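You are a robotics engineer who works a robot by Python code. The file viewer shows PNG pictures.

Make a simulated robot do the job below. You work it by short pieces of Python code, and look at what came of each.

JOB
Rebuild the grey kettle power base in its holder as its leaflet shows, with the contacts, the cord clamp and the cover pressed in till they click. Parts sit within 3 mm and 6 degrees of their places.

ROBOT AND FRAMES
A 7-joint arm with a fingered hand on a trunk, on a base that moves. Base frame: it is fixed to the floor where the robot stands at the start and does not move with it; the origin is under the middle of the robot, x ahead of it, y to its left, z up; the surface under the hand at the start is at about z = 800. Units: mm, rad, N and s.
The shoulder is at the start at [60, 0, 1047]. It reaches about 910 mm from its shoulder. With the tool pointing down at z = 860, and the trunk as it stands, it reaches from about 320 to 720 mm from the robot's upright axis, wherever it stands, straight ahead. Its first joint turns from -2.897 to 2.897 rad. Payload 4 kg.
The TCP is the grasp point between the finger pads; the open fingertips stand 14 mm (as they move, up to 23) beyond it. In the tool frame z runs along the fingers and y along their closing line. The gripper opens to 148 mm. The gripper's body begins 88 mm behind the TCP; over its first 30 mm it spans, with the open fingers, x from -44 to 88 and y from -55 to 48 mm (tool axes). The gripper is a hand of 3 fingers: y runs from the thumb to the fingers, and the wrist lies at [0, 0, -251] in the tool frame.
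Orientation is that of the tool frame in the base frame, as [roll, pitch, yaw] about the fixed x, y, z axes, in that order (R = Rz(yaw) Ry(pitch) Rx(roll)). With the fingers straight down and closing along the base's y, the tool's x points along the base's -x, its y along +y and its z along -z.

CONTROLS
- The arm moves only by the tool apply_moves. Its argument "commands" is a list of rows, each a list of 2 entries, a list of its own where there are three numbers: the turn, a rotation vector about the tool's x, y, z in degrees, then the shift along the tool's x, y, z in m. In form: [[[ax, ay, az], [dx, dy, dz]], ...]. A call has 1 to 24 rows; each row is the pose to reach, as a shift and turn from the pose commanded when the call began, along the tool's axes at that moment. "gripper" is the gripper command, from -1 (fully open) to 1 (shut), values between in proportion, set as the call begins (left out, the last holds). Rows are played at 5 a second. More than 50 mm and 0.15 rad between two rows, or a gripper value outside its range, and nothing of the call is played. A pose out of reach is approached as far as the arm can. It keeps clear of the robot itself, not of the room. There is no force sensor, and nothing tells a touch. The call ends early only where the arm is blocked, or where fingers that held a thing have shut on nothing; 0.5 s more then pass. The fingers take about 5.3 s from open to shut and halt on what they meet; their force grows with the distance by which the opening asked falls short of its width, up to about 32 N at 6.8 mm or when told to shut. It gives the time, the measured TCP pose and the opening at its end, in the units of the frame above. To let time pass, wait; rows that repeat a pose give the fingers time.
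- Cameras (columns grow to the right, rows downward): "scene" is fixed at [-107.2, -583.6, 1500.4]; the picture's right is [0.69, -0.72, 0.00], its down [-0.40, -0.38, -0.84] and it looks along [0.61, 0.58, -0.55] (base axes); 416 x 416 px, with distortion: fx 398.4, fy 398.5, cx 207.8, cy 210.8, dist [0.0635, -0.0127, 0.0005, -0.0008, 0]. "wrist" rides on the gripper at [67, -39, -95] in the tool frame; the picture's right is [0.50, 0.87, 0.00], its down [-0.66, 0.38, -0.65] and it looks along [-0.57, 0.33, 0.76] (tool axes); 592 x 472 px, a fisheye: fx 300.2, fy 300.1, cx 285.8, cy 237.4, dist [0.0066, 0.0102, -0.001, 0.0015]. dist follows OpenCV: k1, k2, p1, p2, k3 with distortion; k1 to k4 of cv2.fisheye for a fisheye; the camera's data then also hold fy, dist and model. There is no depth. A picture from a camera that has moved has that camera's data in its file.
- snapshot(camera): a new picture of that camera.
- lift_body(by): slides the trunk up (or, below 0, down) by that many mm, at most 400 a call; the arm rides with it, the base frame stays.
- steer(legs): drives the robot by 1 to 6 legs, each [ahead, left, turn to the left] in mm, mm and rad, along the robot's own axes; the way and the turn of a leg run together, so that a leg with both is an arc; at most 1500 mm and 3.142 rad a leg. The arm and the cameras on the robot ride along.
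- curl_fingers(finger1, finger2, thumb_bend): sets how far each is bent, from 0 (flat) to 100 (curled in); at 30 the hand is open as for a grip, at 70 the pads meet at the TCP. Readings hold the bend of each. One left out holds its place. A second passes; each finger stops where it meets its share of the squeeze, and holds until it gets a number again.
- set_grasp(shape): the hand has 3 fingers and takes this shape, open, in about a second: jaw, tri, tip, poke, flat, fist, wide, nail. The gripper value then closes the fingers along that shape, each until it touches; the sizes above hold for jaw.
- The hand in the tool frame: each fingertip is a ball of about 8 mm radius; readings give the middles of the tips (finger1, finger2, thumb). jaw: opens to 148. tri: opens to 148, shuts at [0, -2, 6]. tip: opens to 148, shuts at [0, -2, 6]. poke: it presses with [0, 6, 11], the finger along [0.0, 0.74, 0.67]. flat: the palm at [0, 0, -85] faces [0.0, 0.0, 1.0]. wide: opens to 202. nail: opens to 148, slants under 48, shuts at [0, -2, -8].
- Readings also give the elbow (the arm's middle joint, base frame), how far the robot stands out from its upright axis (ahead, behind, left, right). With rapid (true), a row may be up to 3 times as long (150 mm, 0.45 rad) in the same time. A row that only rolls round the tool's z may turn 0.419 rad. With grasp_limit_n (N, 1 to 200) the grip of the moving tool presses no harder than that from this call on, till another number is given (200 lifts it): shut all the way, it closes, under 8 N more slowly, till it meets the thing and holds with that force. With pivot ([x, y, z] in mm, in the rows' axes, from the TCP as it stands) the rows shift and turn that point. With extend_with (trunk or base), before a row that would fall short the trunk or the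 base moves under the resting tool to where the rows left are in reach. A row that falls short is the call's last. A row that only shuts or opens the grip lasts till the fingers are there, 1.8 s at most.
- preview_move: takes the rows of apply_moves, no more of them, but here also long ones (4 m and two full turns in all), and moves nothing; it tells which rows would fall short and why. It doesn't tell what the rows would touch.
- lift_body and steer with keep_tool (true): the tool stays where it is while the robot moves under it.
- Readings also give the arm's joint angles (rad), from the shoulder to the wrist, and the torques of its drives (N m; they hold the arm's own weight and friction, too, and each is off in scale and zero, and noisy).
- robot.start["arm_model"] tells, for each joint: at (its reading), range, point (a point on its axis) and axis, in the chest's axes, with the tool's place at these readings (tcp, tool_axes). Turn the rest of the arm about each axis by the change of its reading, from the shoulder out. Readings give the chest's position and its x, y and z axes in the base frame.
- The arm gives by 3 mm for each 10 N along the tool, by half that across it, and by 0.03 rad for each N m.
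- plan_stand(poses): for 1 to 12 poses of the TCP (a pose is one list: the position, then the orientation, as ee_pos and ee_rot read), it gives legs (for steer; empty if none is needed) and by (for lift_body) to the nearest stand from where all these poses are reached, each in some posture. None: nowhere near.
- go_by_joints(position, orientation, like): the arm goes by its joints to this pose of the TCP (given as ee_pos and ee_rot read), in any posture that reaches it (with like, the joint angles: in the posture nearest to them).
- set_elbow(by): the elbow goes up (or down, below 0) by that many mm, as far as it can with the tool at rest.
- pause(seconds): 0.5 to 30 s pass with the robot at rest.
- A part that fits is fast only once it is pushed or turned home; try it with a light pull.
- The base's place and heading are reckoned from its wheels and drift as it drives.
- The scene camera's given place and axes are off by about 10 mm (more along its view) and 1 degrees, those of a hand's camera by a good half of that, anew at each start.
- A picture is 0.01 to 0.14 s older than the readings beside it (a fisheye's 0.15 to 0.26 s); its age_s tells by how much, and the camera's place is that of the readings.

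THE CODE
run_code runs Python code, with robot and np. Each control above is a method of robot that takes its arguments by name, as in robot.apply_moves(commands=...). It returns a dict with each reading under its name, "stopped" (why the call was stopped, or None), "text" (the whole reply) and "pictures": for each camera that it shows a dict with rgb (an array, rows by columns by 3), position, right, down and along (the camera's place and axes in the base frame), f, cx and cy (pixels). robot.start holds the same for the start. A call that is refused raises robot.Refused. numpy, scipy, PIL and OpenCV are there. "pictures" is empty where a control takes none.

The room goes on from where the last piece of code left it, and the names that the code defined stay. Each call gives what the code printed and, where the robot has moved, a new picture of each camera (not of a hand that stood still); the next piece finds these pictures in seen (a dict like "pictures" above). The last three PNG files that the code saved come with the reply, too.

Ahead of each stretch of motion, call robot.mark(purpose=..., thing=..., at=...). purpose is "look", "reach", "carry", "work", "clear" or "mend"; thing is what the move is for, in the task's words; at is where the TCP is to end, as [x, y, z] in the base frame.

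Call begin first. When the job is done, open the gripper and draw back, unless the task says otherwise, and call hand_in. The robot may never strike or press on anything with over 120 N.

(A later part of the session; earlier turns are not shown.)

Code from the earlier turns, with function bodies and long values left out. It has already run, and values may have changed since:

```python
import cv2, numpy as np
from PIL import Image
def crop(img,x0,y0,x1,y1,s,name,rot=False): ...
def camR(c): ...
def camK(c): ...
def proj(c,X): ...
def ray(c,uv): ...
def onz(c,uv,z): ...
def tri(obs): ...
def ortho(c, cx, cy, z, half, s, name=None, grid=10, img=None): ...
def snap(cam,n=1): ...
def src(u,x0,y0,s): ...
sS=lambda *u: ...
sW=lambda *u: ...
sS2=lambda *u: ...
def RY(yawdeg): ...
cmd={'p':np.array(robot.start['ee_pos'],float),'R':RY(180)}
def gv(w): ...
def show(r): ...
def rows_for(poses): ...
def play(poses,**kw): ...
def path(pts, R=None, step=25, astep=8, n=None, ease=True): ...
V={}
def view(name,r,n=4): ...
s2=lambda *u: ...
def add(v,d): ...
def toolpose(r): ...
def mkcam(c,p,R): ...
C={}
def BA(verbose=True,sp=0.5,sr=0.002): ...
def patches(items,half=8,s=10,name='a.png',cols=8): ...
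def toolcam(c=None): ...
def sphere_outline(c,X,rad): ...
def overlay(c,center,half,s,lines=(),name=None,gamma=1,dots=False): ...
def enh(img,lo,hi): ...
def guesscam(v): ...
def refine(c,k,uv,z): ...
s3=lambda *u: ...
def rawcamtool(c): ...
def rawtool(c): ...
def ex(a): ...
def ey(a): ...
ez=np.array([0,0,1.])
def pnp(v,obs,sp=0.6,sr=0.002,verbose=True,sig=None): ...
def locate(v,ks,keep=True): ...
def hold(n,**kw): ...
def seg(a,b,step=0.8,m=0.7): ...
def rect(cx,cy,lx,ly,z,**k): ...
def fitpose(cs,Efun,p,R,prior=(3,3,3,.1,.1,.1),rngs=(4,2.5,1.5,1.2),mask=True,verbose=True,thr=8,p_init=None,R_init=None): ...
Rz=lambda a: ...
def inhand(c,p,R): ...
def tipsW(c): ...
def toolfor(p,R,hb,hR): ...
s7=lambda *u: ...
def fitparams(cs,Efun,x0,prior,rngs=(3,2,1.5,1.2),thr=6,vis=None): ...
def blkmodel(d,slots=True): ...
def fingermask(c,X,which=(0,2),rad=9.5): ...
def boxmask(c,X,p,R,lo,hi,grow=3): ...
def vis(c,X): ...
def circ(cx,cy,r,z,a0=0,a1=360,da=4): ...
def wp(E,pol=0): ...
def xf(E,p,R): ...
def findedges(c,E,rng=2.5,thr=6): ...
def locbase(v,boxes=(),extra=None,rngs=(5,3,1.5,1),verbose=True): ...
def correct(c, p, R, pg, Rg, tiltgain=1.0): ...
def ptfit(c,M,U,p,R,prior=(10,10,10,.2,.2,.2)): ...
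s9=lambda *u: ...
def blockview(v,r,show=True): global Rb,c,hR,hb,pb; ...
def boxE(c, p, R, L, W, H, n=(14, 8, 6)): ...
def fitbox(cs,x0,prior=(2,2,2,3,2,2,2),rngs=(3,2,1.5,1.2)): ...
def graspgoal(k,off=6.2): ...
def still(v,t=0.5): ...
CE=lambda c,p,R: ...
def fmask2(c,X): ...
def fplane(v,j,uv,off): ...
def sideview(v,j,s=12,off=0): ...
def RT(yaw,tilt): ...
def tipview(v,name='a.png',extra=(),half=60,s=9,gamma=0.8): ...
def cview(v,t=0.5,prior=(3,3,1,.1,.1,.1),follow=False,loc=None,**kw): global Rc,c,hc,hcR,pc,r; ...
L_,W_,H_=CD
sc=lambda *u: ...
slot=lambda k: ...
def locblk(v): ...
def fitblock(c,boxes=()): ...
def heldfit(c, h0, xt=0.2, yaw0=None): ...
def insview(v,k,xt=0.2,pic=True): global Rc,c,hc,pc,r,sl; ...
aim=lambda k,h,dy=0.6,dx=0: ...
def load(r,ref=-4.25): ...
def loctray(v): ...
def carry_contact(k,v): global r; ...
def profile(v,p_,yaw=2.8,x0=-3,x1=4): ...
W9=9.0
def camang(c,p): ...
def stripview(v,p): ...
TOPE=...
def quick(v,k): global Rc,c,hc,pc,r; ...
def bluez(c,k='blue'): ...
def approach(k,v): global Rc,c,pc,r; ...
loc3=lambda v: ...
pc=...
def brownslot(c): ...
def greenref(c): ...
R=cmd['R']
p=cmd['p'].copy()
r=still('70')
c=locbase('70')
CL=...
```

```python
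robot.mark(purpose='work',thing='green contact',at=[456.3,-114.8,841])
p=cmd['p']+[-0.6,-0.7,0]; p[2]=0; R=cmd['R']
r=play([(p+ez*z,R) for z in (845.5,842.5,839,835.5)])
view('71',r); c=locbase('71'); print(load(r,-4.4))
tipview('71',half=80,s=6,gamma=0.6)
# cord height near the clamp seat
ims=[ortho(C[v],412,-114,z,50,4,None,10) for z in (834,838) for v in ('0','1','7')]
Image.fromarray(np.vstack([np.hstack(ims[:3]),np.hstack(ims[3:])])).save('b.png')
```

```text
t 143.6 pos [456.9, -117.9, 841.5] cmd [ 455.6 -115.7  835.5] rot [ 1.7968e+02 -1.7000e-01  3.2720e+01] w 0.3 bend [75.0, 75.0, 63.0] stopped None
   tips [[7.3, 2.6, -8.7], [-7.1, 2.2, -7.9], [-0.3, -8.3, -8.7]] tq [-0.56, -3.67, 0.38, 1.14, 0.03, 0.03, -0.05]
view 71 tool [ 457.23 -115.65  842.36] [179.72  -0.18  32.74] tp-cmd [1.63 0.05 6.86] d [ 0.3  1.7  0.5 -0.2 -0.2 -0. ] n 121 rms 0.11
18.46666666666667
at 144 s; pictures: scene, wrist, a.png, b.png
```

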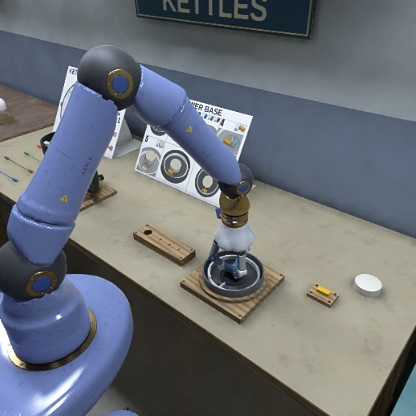

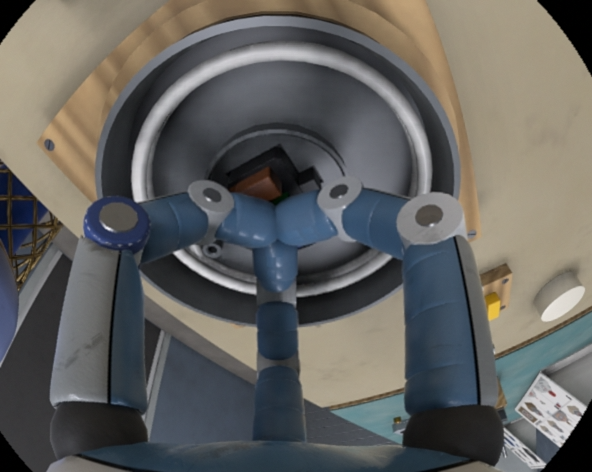

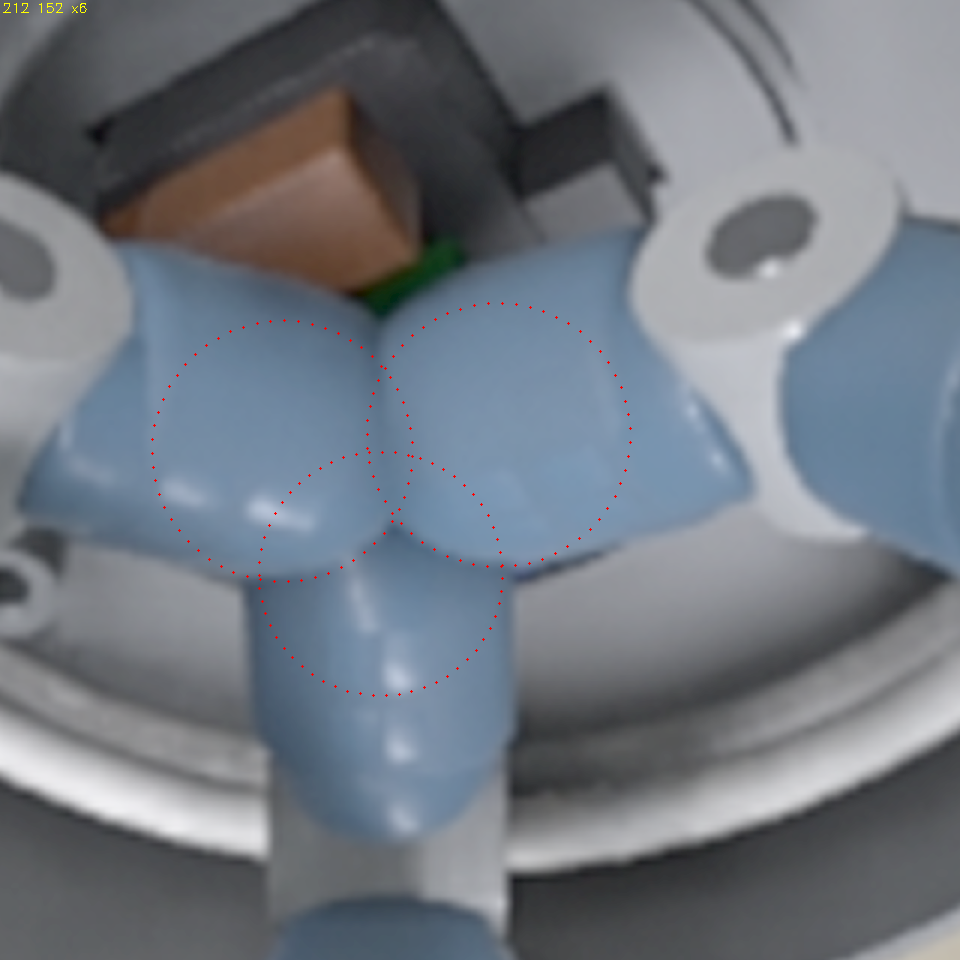

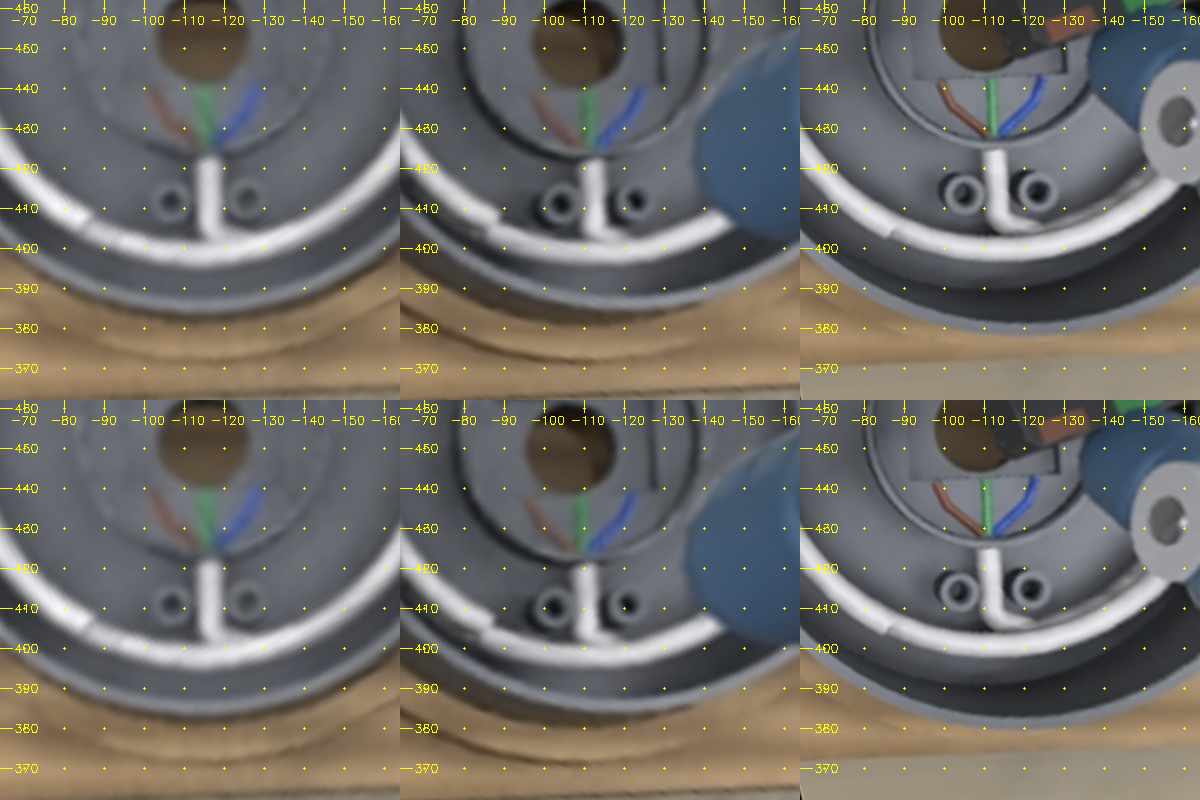

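```python
p=cmd['p'].copy(); R=cmd['R']
r=play([(p-ez*3.5,R)]); print(load(r,-4.4))
Rg=RT(2.3,21)
g=np.array([456.3,-114.7,843.7])-Rg.apply([0,7.5,-8])+[-0.5,-0.5,1.2]
p=cmd['p'].copy(); first=[(p*[1,1,0]+ez*z,R) for z in (839,846,851)]
cmd['p']=first[-1][0]; mid=path([g+ez*13],Rg,n=6); cmd['p']=p
r=play(first)
r=play(mid+[(g+ez*10,Rg)],gripper=gv(27))
r=still('72'); c=locbase('72'); xg_=bluez(c,'green'); print([(t-xg_[:3]).round(1) for t in tipsW(c)])
tipview('72',half=70,s=7,gamma=0.6);
```

```text
t 144.0 pos [457.0, -118.2, 841.4] cmd [ 455.6 -115.7  832. ] rot [179.56  -0.34  32.83] w 0.3 bend [75.0, 75.0, 64.0] stopped None
   tips [[7.1, 1.9, -8.5], [-7.1, 2.2, -7.9], [0.6, -6.6, -9.3]] tq [0.25, 1.2, 0.61, 3.7, -0.16, 0.31, -0.01]
27.000000000000007
t 145.1 pos [456.1, -115.9, 850.5] cmd [ 455.6 -115.7  851. ] rot [-1.7979e+02  1.1000e-01  3.2890e+01] w 0.3 bend [74.0, 75.0, 64.0] stopped None
   tips [[5.7, 2.9, -7.2], [-6.1, 1.9, -6.9], [-0.1, -6.6, -6.9]] tq [-0.69, -13.17, -0.16, -4.16, -0.02, 0.04, -0.03]
t 147.0 pos [456.1, -106.4, 848.4] cmd [ 455.4 -105.3  850.1] rot [-1.5888e+02 -6.0000e-02  2.1200e+00] w 27.0 bend [68.0, 68.0, 56.0] stopped None
   tips [[19.1, 11.2, -7.9], [-19.6, 9.6, -8.3], [-0.5, -21.7, -7.7]] tq [-0.6, -14.14, 0.15, -4.39, 0.17, 0.28, -0.08]
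t 147.5 pos [456.1, -106.3, 848.4] cmd [ 455.4 -105.3  850.1] rot [-159.05    0.      2.06] w 27.0 bend [68.0, 68.0, 56.0] stopped None
   tips [[19.1, 11.2, -7.9], [-19.6, 9.6, -8.3], [-0.5, -21.7, -7.7]] tq [-0.54, -13.98, 0.15, -4.37, 0.21, 0.34, -0.07]
view 72 tool [ 456.54 -105.16  848.54] [-1.5901e+02 -4.0000e-02  2.1400e+00] tp-cmd [ 1.13  0.18 -1.58] d [ 0.5  0.7 -0.   0.1 -0.4  0.8] n 140 rms 0.15
box [ 456.21 -114.62  841.7     4.43   15.5     9.2     8.  ] rms 0.27 41
[array([19.9, -3.1, 10.2]), array([-18.8,  -3.2,  11.1]), array([-0.8, 26.9, 21.8])]
at 147 s; pictures: scene, wrist, a.png
```

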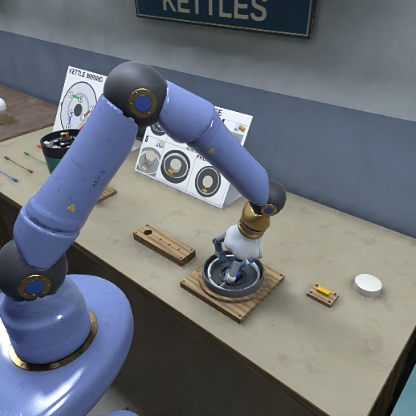

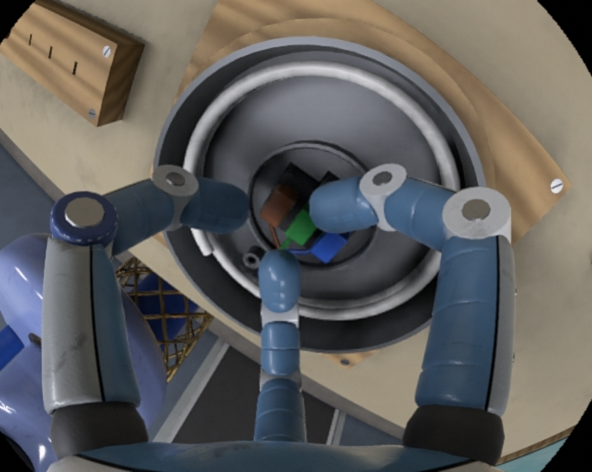

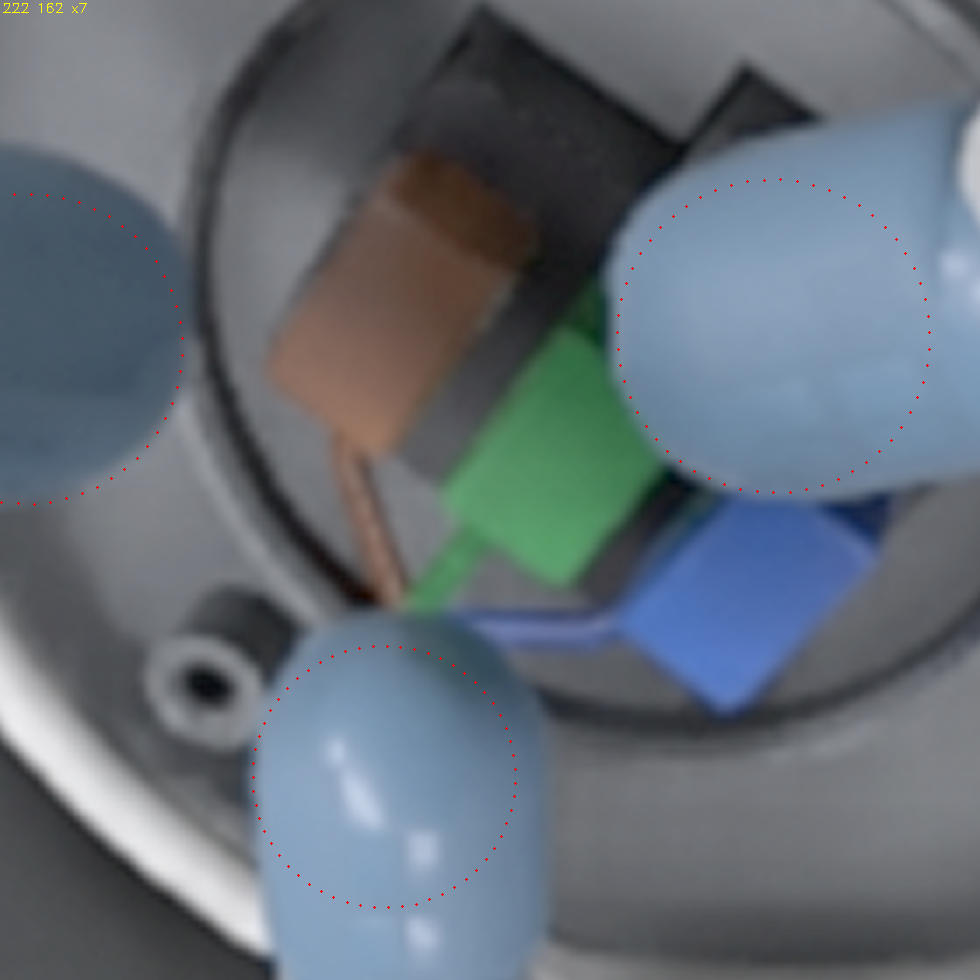

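```python
p=cmd['p']+[-0.3,-0.4,0]; R=cmd['R']
r=play([(p-ez*h,R) for h in (4,7.5,9.8)])
p=cmd['p'].copy()
r=play([(p+[0,y,z],R) for y,z in ((-0.1,-0.2),(-0.2,-0.4),(-0.6,-0.7),(-1.0,-1.0),(-1.4,-1.2))],gripper=gv(15.5),grasp_limit_n=8)
quick('73','green'); bluez(c)
p=cmd['p'].copy()
r=play([(p+[0,-0.5,2],R),(p+[0,-0.6,4],R)])
quick('74','green'); bluez(c)
Image.fromarray(np.hstack([overlay(C[v],(300,230),60,6,gamma=0.6) for v in('73','74')])).save('a.png')
```

```text
t 148.4 pos [453.6, -105.4, 837.5] cmd [ 455.1 -105.7  840.3] rot [-159.05    0.      2.06] w 27.0 bend [68.0, 68.0, 56.0] stopped None
   tips [[19.1, 11.2, -7.9], [-19.6, 9.6, -8.3], [-0.5, -21.7, -7.7]] tq [-0.34, -14.38, 0.23, -3.81, 0.16, 0.3, -0.05]
t 150.3 pos [454.8, -108.1, 838.7] cmd [ 455.1 -107.1  839.1] rot [-159.05    0.      2.18] w 15.8 bend [70.0, 71.0, 59.0] stopped None
   tips [[15.3, 7.8, -7.9], [-15.4, 8.1, -7.0], [0.1, -16.7, -8.3]] tq [-0.13, -13.12, -0.27, -3.61, -0.1, 0.17, -0.05]
held [ 456.85 -114.8   841.62] yaw 2.31 rel 0.1 in tool [ 0.2   5.76 -5.64]
  rel [0.5  0.03 8.52] tp-cmd [ 1.27 -0.28 -0.7 ] tq [0.0, -12.73, -0.43, -3.29, -0.21, 0.23, -0.01]
box [ 456.75 -128.34  841.7     1.94   15.5     9.2     8.  ] rms 0.19 48
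t 151.8 pos [454.7, -108.7, 841.4] cmd [ 455.1 -107.7  843.1] rot [-159.05    0.      2.18] w 16.6 bend [70.0, 70.0, 59.0] stopped None
   tips [[15.0, 8.9, -6.8], [-15.3, 9.0, -8.1], [0.3, -15.9, -7.6]] tq [-0.04, -13.8, -0.34, -4.16, -0.08, 0.41, -0.03]
held [ 456.12 -116.15  844.58] yaw -2.37 rel -4.55 in tool [ 0.2   6.47 -5.95]
  rel [-0.28 -1.29 11.48] tp-cmd [ 0.51 -0.25 -1.78] tq [-0.1, -13.57, -0.11, -3.82, 0.0, 0.39, -0.03]
box [ 455.78 -129.89  841.7     1.16   15.5     9.2     8.  ] rms 0.15 39
at 154 s; pictures: scene, wrist, a.png
```

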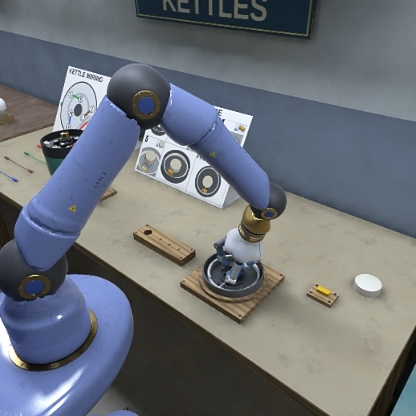

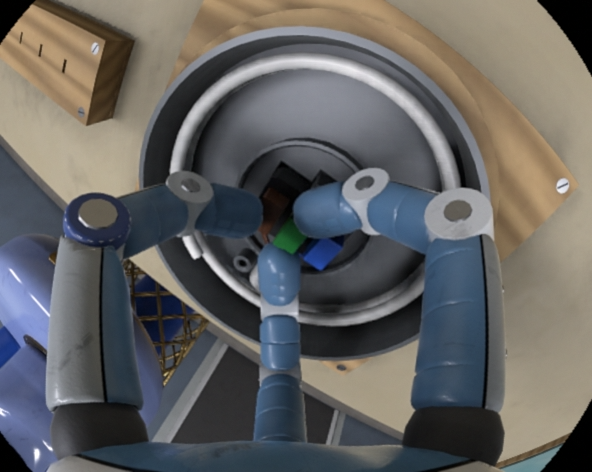

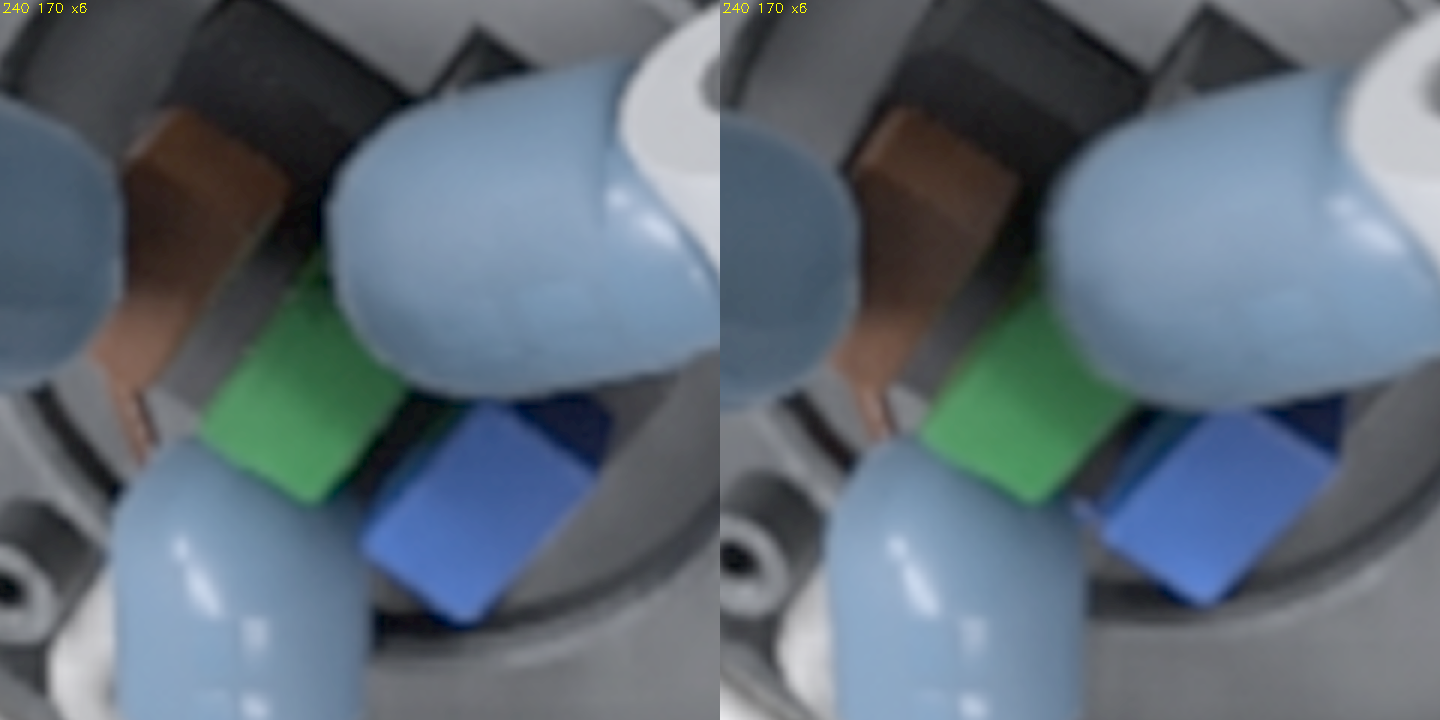

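```python
robot.mark(purpose='mend',thing='green contact',at=[455.3,-105.5,837])
quick('75','green'); show(r); bluez(c); bluez(c,'brown')
print([(t-slot('green')-ez*8.6).round(1) for t in tipsW(c)])
overlay(c,(300,230),70,7,gamma=0.6,name='a.png');
```

```text
held [ 456.19 -115.37  845.04] yaw 2.83 rel 0.7 in tool [ 0.2   5.47 -6.04]
  rel [-0.18 -0.51 11.94] tp-cmd [ 0.62 -0.37 -1.76] tq [-0.26, -13.89, 0.23, -4.05, 0.13, 0.46, -0.09]
t 154.4 pos [454.7, -108.9, 841.4] cmd [ 455.1 -107.7  843.1] rot [-159.05    0.      2.06] w 14.9 bend [71.0, 71.0, 59.0] stopped None
   tips [[14.6, 7.0, -8.1], [-15.3, 7.5, -8.5], [0.0, -15.2, -7.9]] tq [-0.26, -13.89, 0.23, -4.05, 0.13, 0.46, -0.09]
box [ 456.34 -128.26  841.7     0.97   15.5     9.2     8.  ] rms 0.15 37
box [ 4.5422e+02 -1.0099e+02  8.4170e+02  3.0000e-01  1.5500e+01  9.2000e+00
  8.0000e+00] rms 0.31 30
[array([14.3, -2.1,  4.7]), array([-15.6,  -3.9,   4.9]), array([-1.1, 18.1, 12.5])]
at 154 s; pictures: scene, wrist, a.png
```

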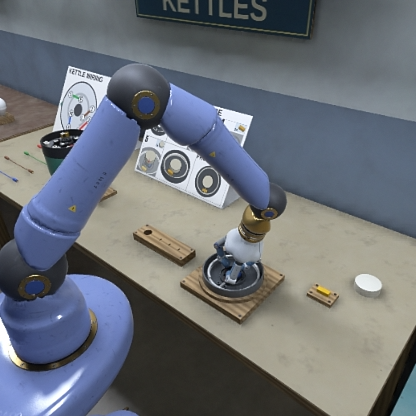

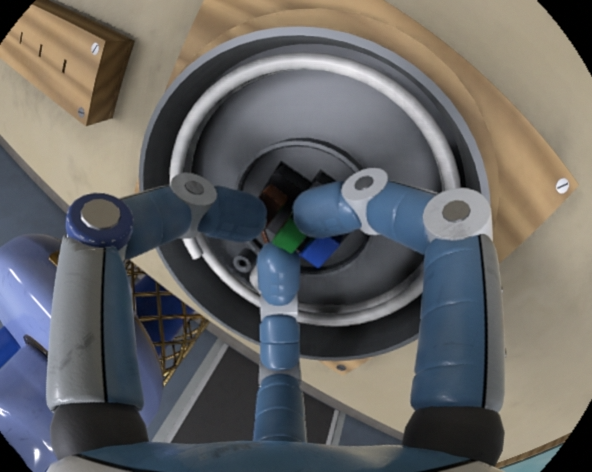

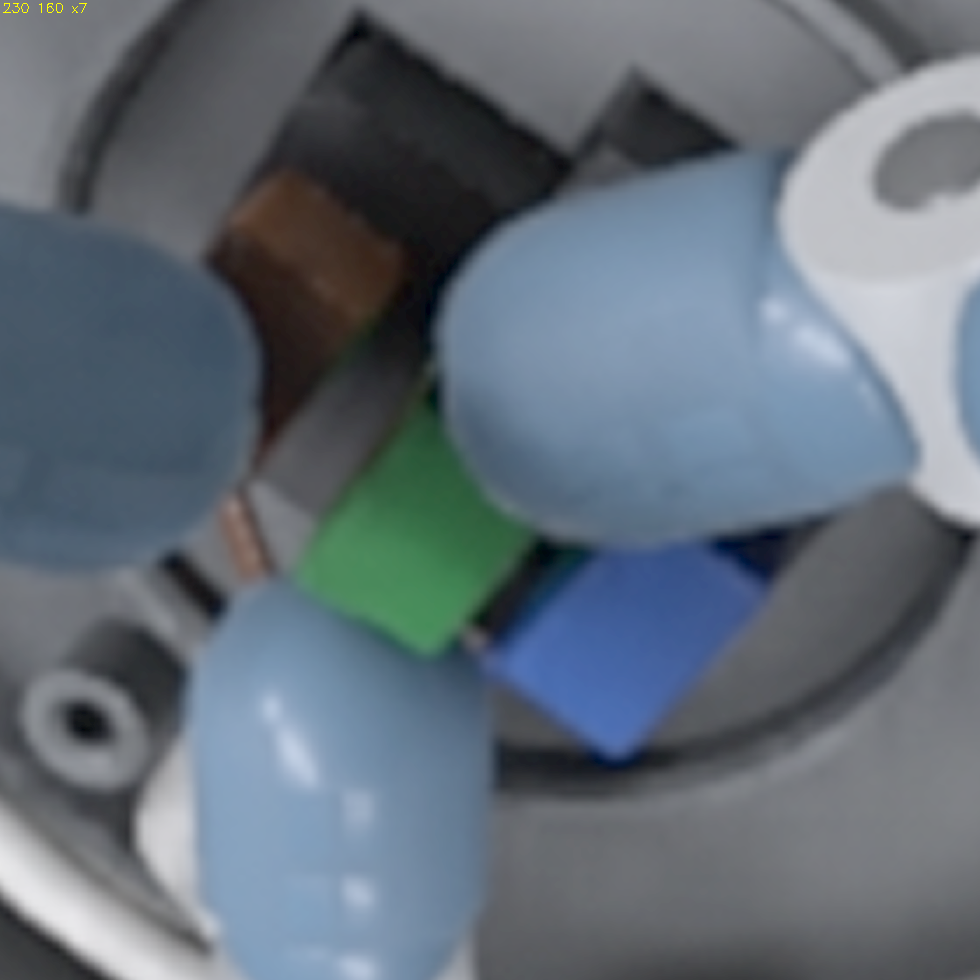

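```python
R=cmd['R']
r=play([(np.array([455.3,-107.2,840]),R),(np.array([455.4,-106.8,836.3]),R)])
r=hold(1,gripper=gv(12.3),grasp_limit_n=10)
quick('76','green'); bluez(c); print(camang(c,pc))
overlay(c,(300,230),70,7,gamma=0.6,name='b.png'); stripview('76',pc)
```

```text
t 155.3 pos [455.7, -107.6, 838.5] cmd [ 455.4 -106.8  836.3] rot [-159.05    0.      2.06] w 16.7 bend [71.0, 71.0, 59.0] stopped None
   tips [[13.9, 8.1, -7.9], [-13.6, 7.6, -8.0], [0.6, -15.0, -9.1]] tq [-1.02, -11.07, 0.7, -2.34, 0.05, 0.05, -0.04]
t 156.3 pos [456.2, -108.3, 836.5] cmd [ 455.4 -106.8  836.3] rot [-159.05    0.      2.06] w 14.5 bend [71.0, 72.0, 61.0] stopped None
   tips [[14.9, 5.3, -8.6], [-14.2, 4.8, -8.9], [0.4, -10.0, -12.1]] tq [-1.22, -12.64, 1.17, -2.87, 0.32, 0.73, -0.05]
held [ 456.38 -114.21  841.55] yaw 0.09 rel -2.04 in tool [ 0.2   3.24 -7.17]
  rel [0.06 0.64 8.45] tp-cmd [ 0.58 -1.83 -0.29] tq [-1.47, -12.73, 1.27, -2.82, 0.35, 0.79, -0.05]
box [ 456.7  -127.3   841.7     2.92   15.5     9.2     8.  ] rms 0.23 47
2.1
at 157 s; pictures: scene, wrist, b.png, a.png
```

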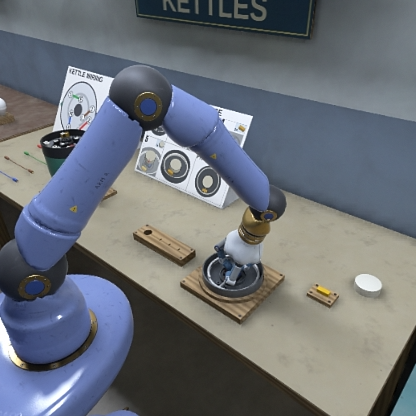

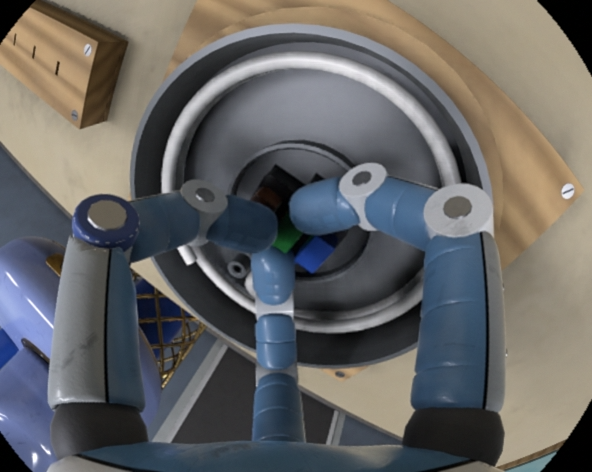

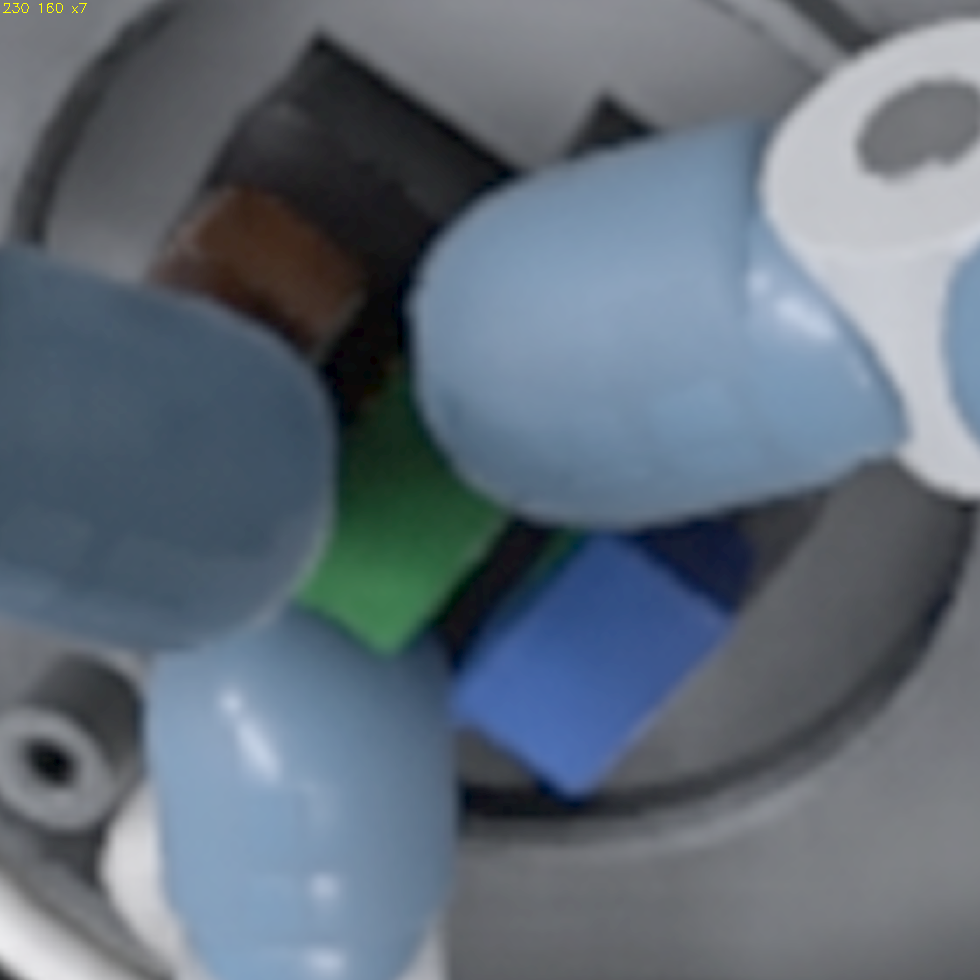

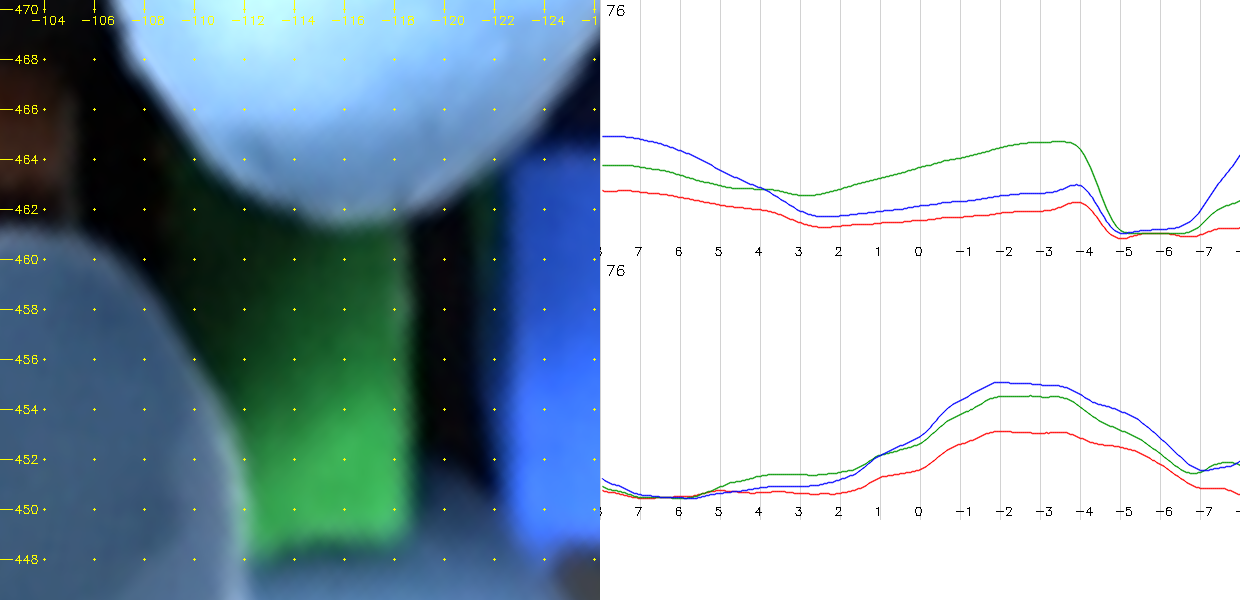

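```python
TOPE_full=TOPE
TOPE=np.vstack([wp(seg((-L_/2,-W9/2,0),(L_/2-3,-W9/2,0),0.4,1)),wp(seg((-L_/2,-W9/2,0),(-L_/2,2,0),0.3,0.8))])
p=cmd['p'].copy(); R=cmd['R']
r=play([(p+[0.2,-1.8,1.5],R),(p+[0.3,-2.3,4.5],R),(p+[0.3,-2.4,7.5],R)])
quick('77','green'); bluez(c)
overlay(c,(300,230),70,7,gamma=0.6,name='b.png');
```

```text
t 157.9 pos [456.5, -109.2, 844.0] cmd [ 455.7 -109.2  843.8] rot [-1.5888e+02 -1.1000e-01  2.2300e+00] w 12.5 bend [70.0, 70.0, 60.0] stopped None
   tips [[14.8, 7.8, -6.4], [-14.2, 8.1, -6.6], [-0.2, -15.9, -5.5]] tq [0.29, -13.77, -0.48, -4.88, -0.01, 0.1, -0.04]
held [ 456.88 -115.15  843.94] yaw 0.73 rel -1.55 in tool [ 0.2   6.12 -3.32]
  rel [ 0.52 -0.32 10.84] tp-cmd [ 0.71  0.94 -0.74] tq [0.7, -13.97, -0.88, -4.68, -0.14, -0.11, -0.06]
box [ 454.61 -129.3   841.7     0.91   15.5     9.2     8.  ] rms 0.26 40
at 159 s; pictures: scene, wrist, b.png
```

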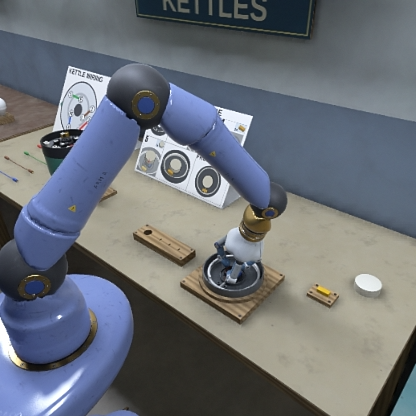

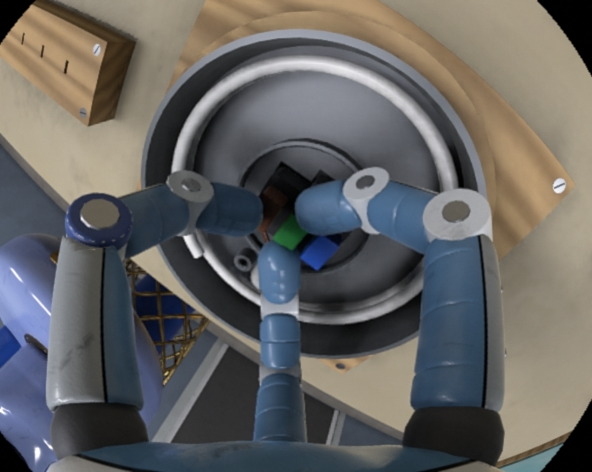

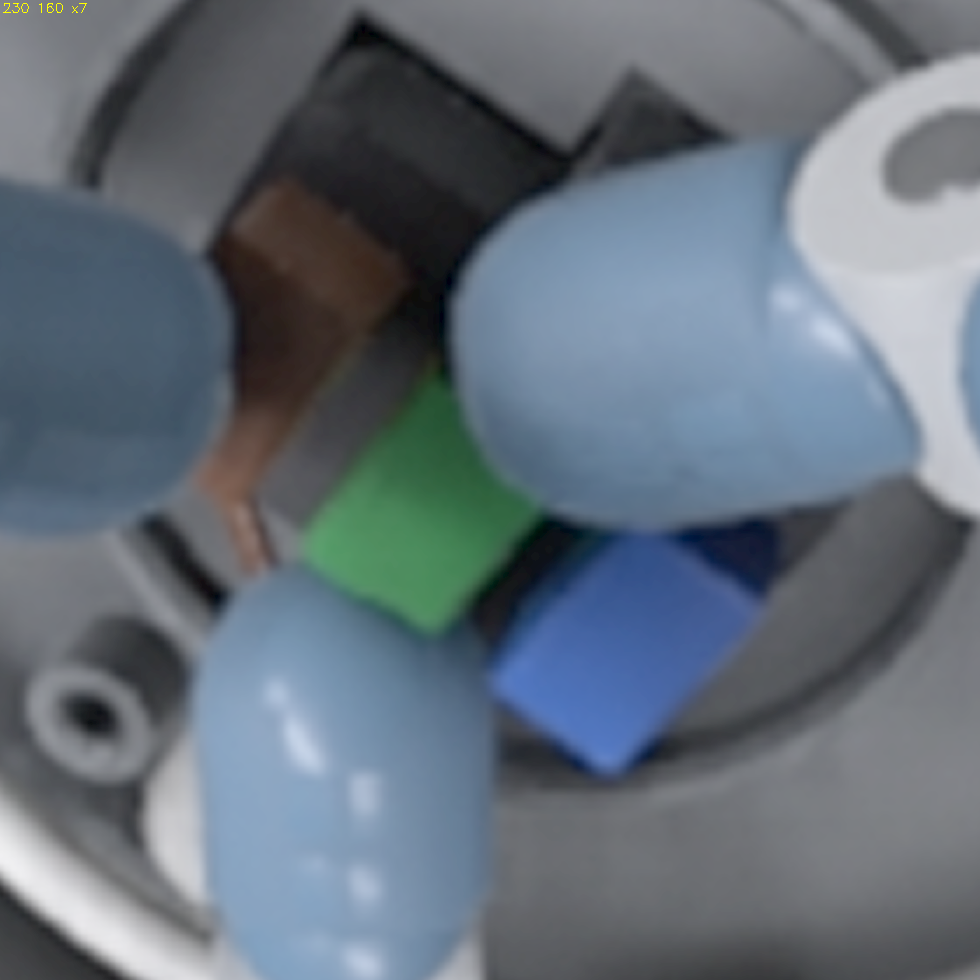

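```python
p=cmd['p'].copy(); R=cmd['R']
r=play([(p+[-0.3,1.7,0],R)])
quick('78','green'); 
for v in ['73','75','77','78']:
    print(v); a=bluez(C[v]); 
    pg,Rg_=fitpose(C[v],TOPE,a[:3]+13.43*ey(a[3]),Rz(a[3]),prior=(3,3,.01,.0005,.0005,.1),rngs=(5,3,2,1.5,1.2),mask=False,verbose=False)
    print('   green rel blue',Rz(a[3]).inv().apply(pg-a[:3]).round(2),(Rg_.as_euler('xyz',degrees=True)[2]-a[3]).round(1))
Image.fromarray(np.hstack([overlay(C[v],(300,230),60,6,gamma=0.6) for v in('77','78')])).save('a.png')
```

```text
t 159.3 pos [456.2, -108.9, 843.6] cmd [ 455.4 -107.5  843.8] rot [-159.      0.      2.01] w 13.6 bend [71.0, 71.0, 60.0] stopped None
   tips [[14.4, 7.9, -7.0], [-15.3, 8.2, -6.8], [0.4, -13.8, -9.3]] tq [-0.56, -14.08, 0.19, -4.17, 0.14, 0.48, -0.03]
held [ 456.53 -115.02  844.82] yaw 0.36 rel -1.76 in tool [ 0.2   5.94 -4.6 ]
  rel [ 0.17 -0.18 11.72] tp-cmd [ 0.66 -0.34 -1.15] tq [-0.31, -13.94, 0.1, -4.21, 0.1, 0.45, -0.05]
73
box [ 456.75 -128.34  841.7     1.94   15.5     9.2     8.  ] rms 0.19 48
   green rel blue [ 0.4  13.26 -0.  ] 0.1
75
box [ 456.34 -128.26  841.7     0.97   15.5     9.2     8.  ] rms 0.15 37
   green rel blue [-2.25 12.21  0.  ] -0.5
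77
box [ 454.61 -129.3   841.7     0.91   15.5     9.2     8.  ] rms 0.26 40
   green rel blue [ 0.48 13.62 -0.  ] -0.3
78
box [ 453.86 -129.13  841.7     1.01   15.5     9.2     8.  ] rms 0.31 47
   green rel blue [ 0.71 13.75 -0.  ] -0.8
at 160 s; pictures: scene, wrist, a.png
```

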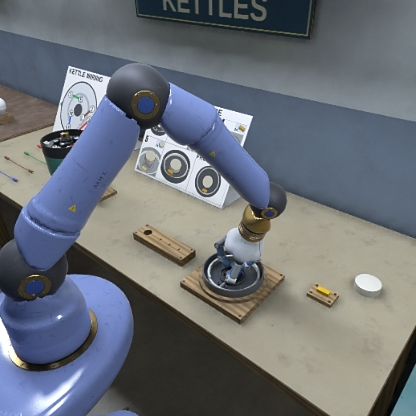

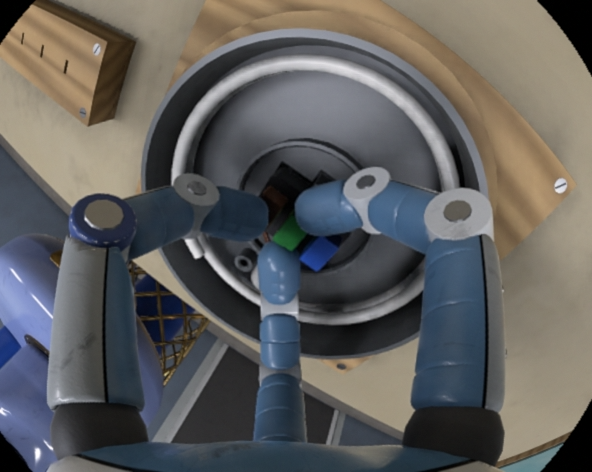

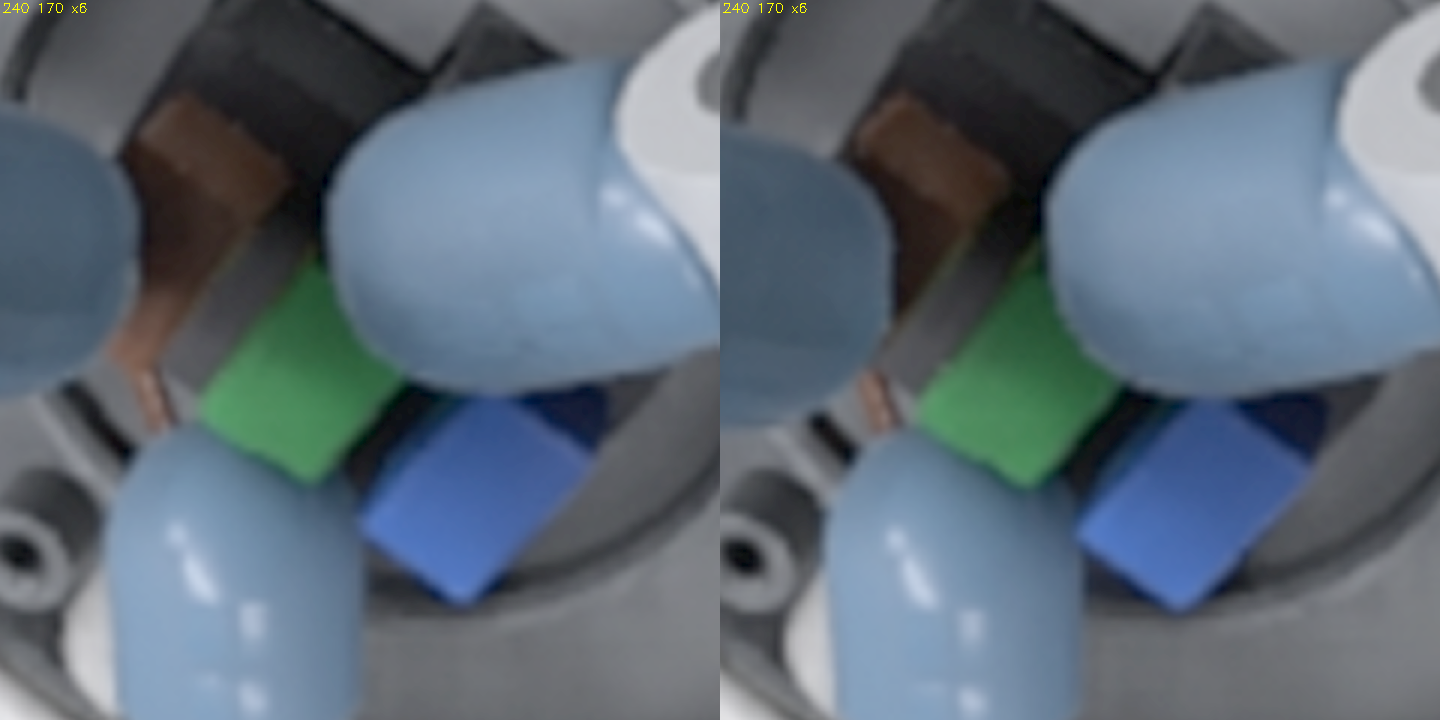

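```python
R=cmd['R']
r=play([(np.array([455.5,-107.3,841.5]),R),(np.array([455.5,-107.2,839.3]),R)])
p=cmd['p'].copy()
robot.mark(purpose='clear',thing='green contact',at=(p+ez*20).tolist())
r=play([(p+ez*h,R) for h in (0,0.3,0.8,2,6,12,20)],gripper=gv(27))
r=still('79'); c=locbase('79')
for k in ('blue','green','brown'): bluez(c,k)
tipview('79',half=80,s=7,gamma=0.6);
```

```text
t 160.7 pos [455.6, -107.8, 840.1] cmd [ 455.5 -107.2  839.3] rot [-159.      0.      2.01] w 14.3 bend [71.0, 71.0, 60.0] stopped None
   tips [[14.7, 7.2, -7.6], [-13.6, 7.3, -7.2], [0.8, -15.5, -7.7]] tq [-0.31, -13.36, -0.11, -3.4, -0.08, 0.27, -0.04]
t 163.0 pos [456.9, -108.6, 858.8] cmd [ 455.5 -107.2  859.3] rot [-159.      0.      2.01] w 25.6 bend [69.0, 69.0, 56.0] stopped None
   tips [[16.7, 10.9, -8.1], [-17.4, 10.9, -7.7], [0.4, -21.9, -7.5]] tq [-0.34, -13.43, 0.06, -4.69, 0.17, 0.43, -0.03]
t 163.5 pos [456.8, -108.5, 858.7] cmd [ 455.5 -107.2  859.3] rot [-159.      0.      2.01] w 27.0 bend [68.0, 68.0, 56.0] stopped None
   tips [[19.5, 10.8, -8.1], [-17.4, 10.9, -7.7], [0.4, -21.9, -7.5]] tq [-0.41, -13.73, 0.21, -4.32, 0.22, 0.34, -0.05]
view 79 tool [ 456.66 -107.44  858.25] [-1.5898e+02 -7.0000e-02  2.1400e+00] tp-cmd [ 1.16 -0.24 -1.05] d [-0.2  0.7 -0.6 -0.1 -0.8  1.1] n 141 rms 0.16
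box [ 457.05 -127.39  841.7     1.2    15.5     9.2     8.  ] rms 0.21 25
box [ 456.57 -113.65  841.7     2.27   15.5     9.2     8.  ] rms 0.2 38
box [455.93 -99.68 841.7    4.73  15.5    9.2    8.  ] rms 0.25 49
at 163 s; pictures: scene, wrist, a.png
```

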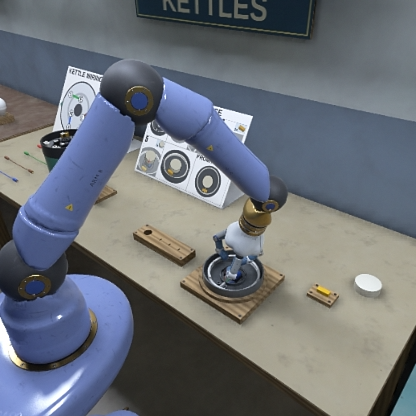

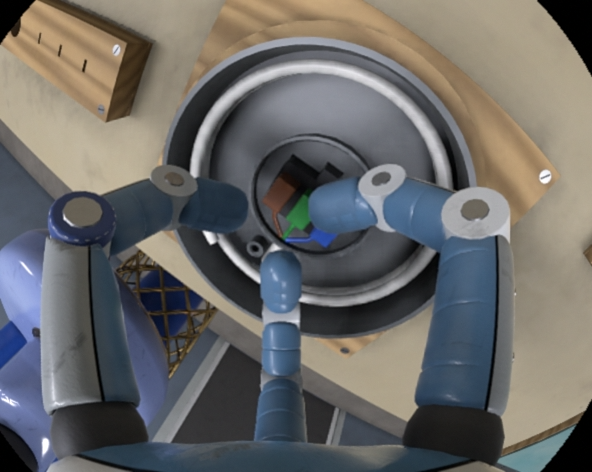

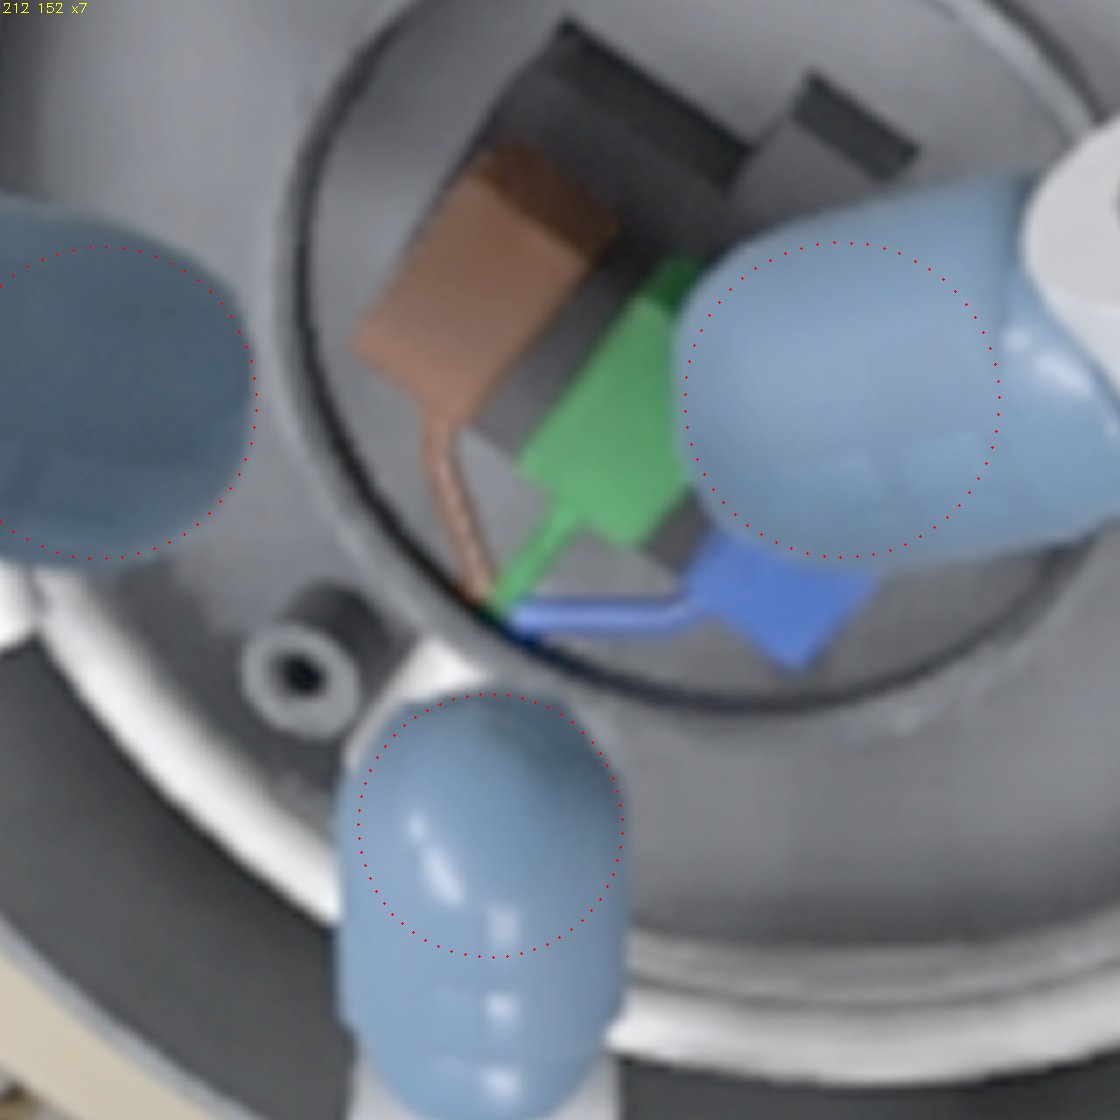

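```python
s=snap('scene',4)
crop(s['rgb'],0,0,416,416,2.4,'a.png')
a=np.hstack([V['1']['rgb'],V['7']['rgb']]); b=np.hstack([V['11']['rgb'],V['79']['rgb']])
Image.fromarray(np.vstack([a,b])).save('b.png')
for v in ['0','1','2','3','4','5','6','7','8','9','10','11','12','13','70']:
    print(v,C[v]['tp'].round(0) if 'tp' in C[v] else None,C[v]['position'].round(0),proj(C[v],[660,-350,810]).round(0),proj(C[v],CL[:3] if np.ndim(CL)==1 else CL[0]).round(0))
print(CL)
```

```text
0 [ 404.  -96. 1147.] [ 338. -130. 1241.] [ 86. 149.] [117. 113.]
1 [ 4.140e+02 -1.000e+00  1.018e+03] [ 343.   15. 1112.] [118. 285.] [108. 248.]
2 [420. 159. 935.] [ 383.  223. 1028.] [251. 391.] [218. 379.]
3 [441. 184. 867.] [403. 248. 961.] [236. 421.] [200. 413.]
4 [439. 181. 840.] [402. 245. 934.] [237. 434.] [199. 427.]
5 [440. 181. 840.] [402. 245. 934.] [237. 434.] [199. 427.]
6 [440. 180. 874.] [402. 244. 968.] [238. 418.] [201. 410.]
7 [ 466. -119.  893.] [437. -57. 991.] [338. 368.] [291. 342.]
8 [ 456. -120.  861.] [436. -47. 953.] [406. 347.] [355. 342.]
9 [ 458. -120.  848.] [436. -47. 939.] [398. 359.] [347. 354.]
10 [ 458. -121.  849.] [438. -52. 944.] [390. 377.] [338. 367.]
11 [ 457. -120.  846.] [438. -51. 942.] [394. 379.] [342. 370.]
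12 [ 458. -120.  841.] [438. -50. 936.] [394. 381.] [342. 374.]
13 [ 457. -119.  848.] [438. -50. 943.] [393. 378.] [342. 368.]
70 [ 457. -114.  846.] [494. -49. 940.] [559. 291.] [492. 310.]
[ 564.88266346 -300.34401387  821.09258242    3.62949353   11.35713066
   30.04848264    9.77393751]
at 163 s; pictures: a.png, b.png
```

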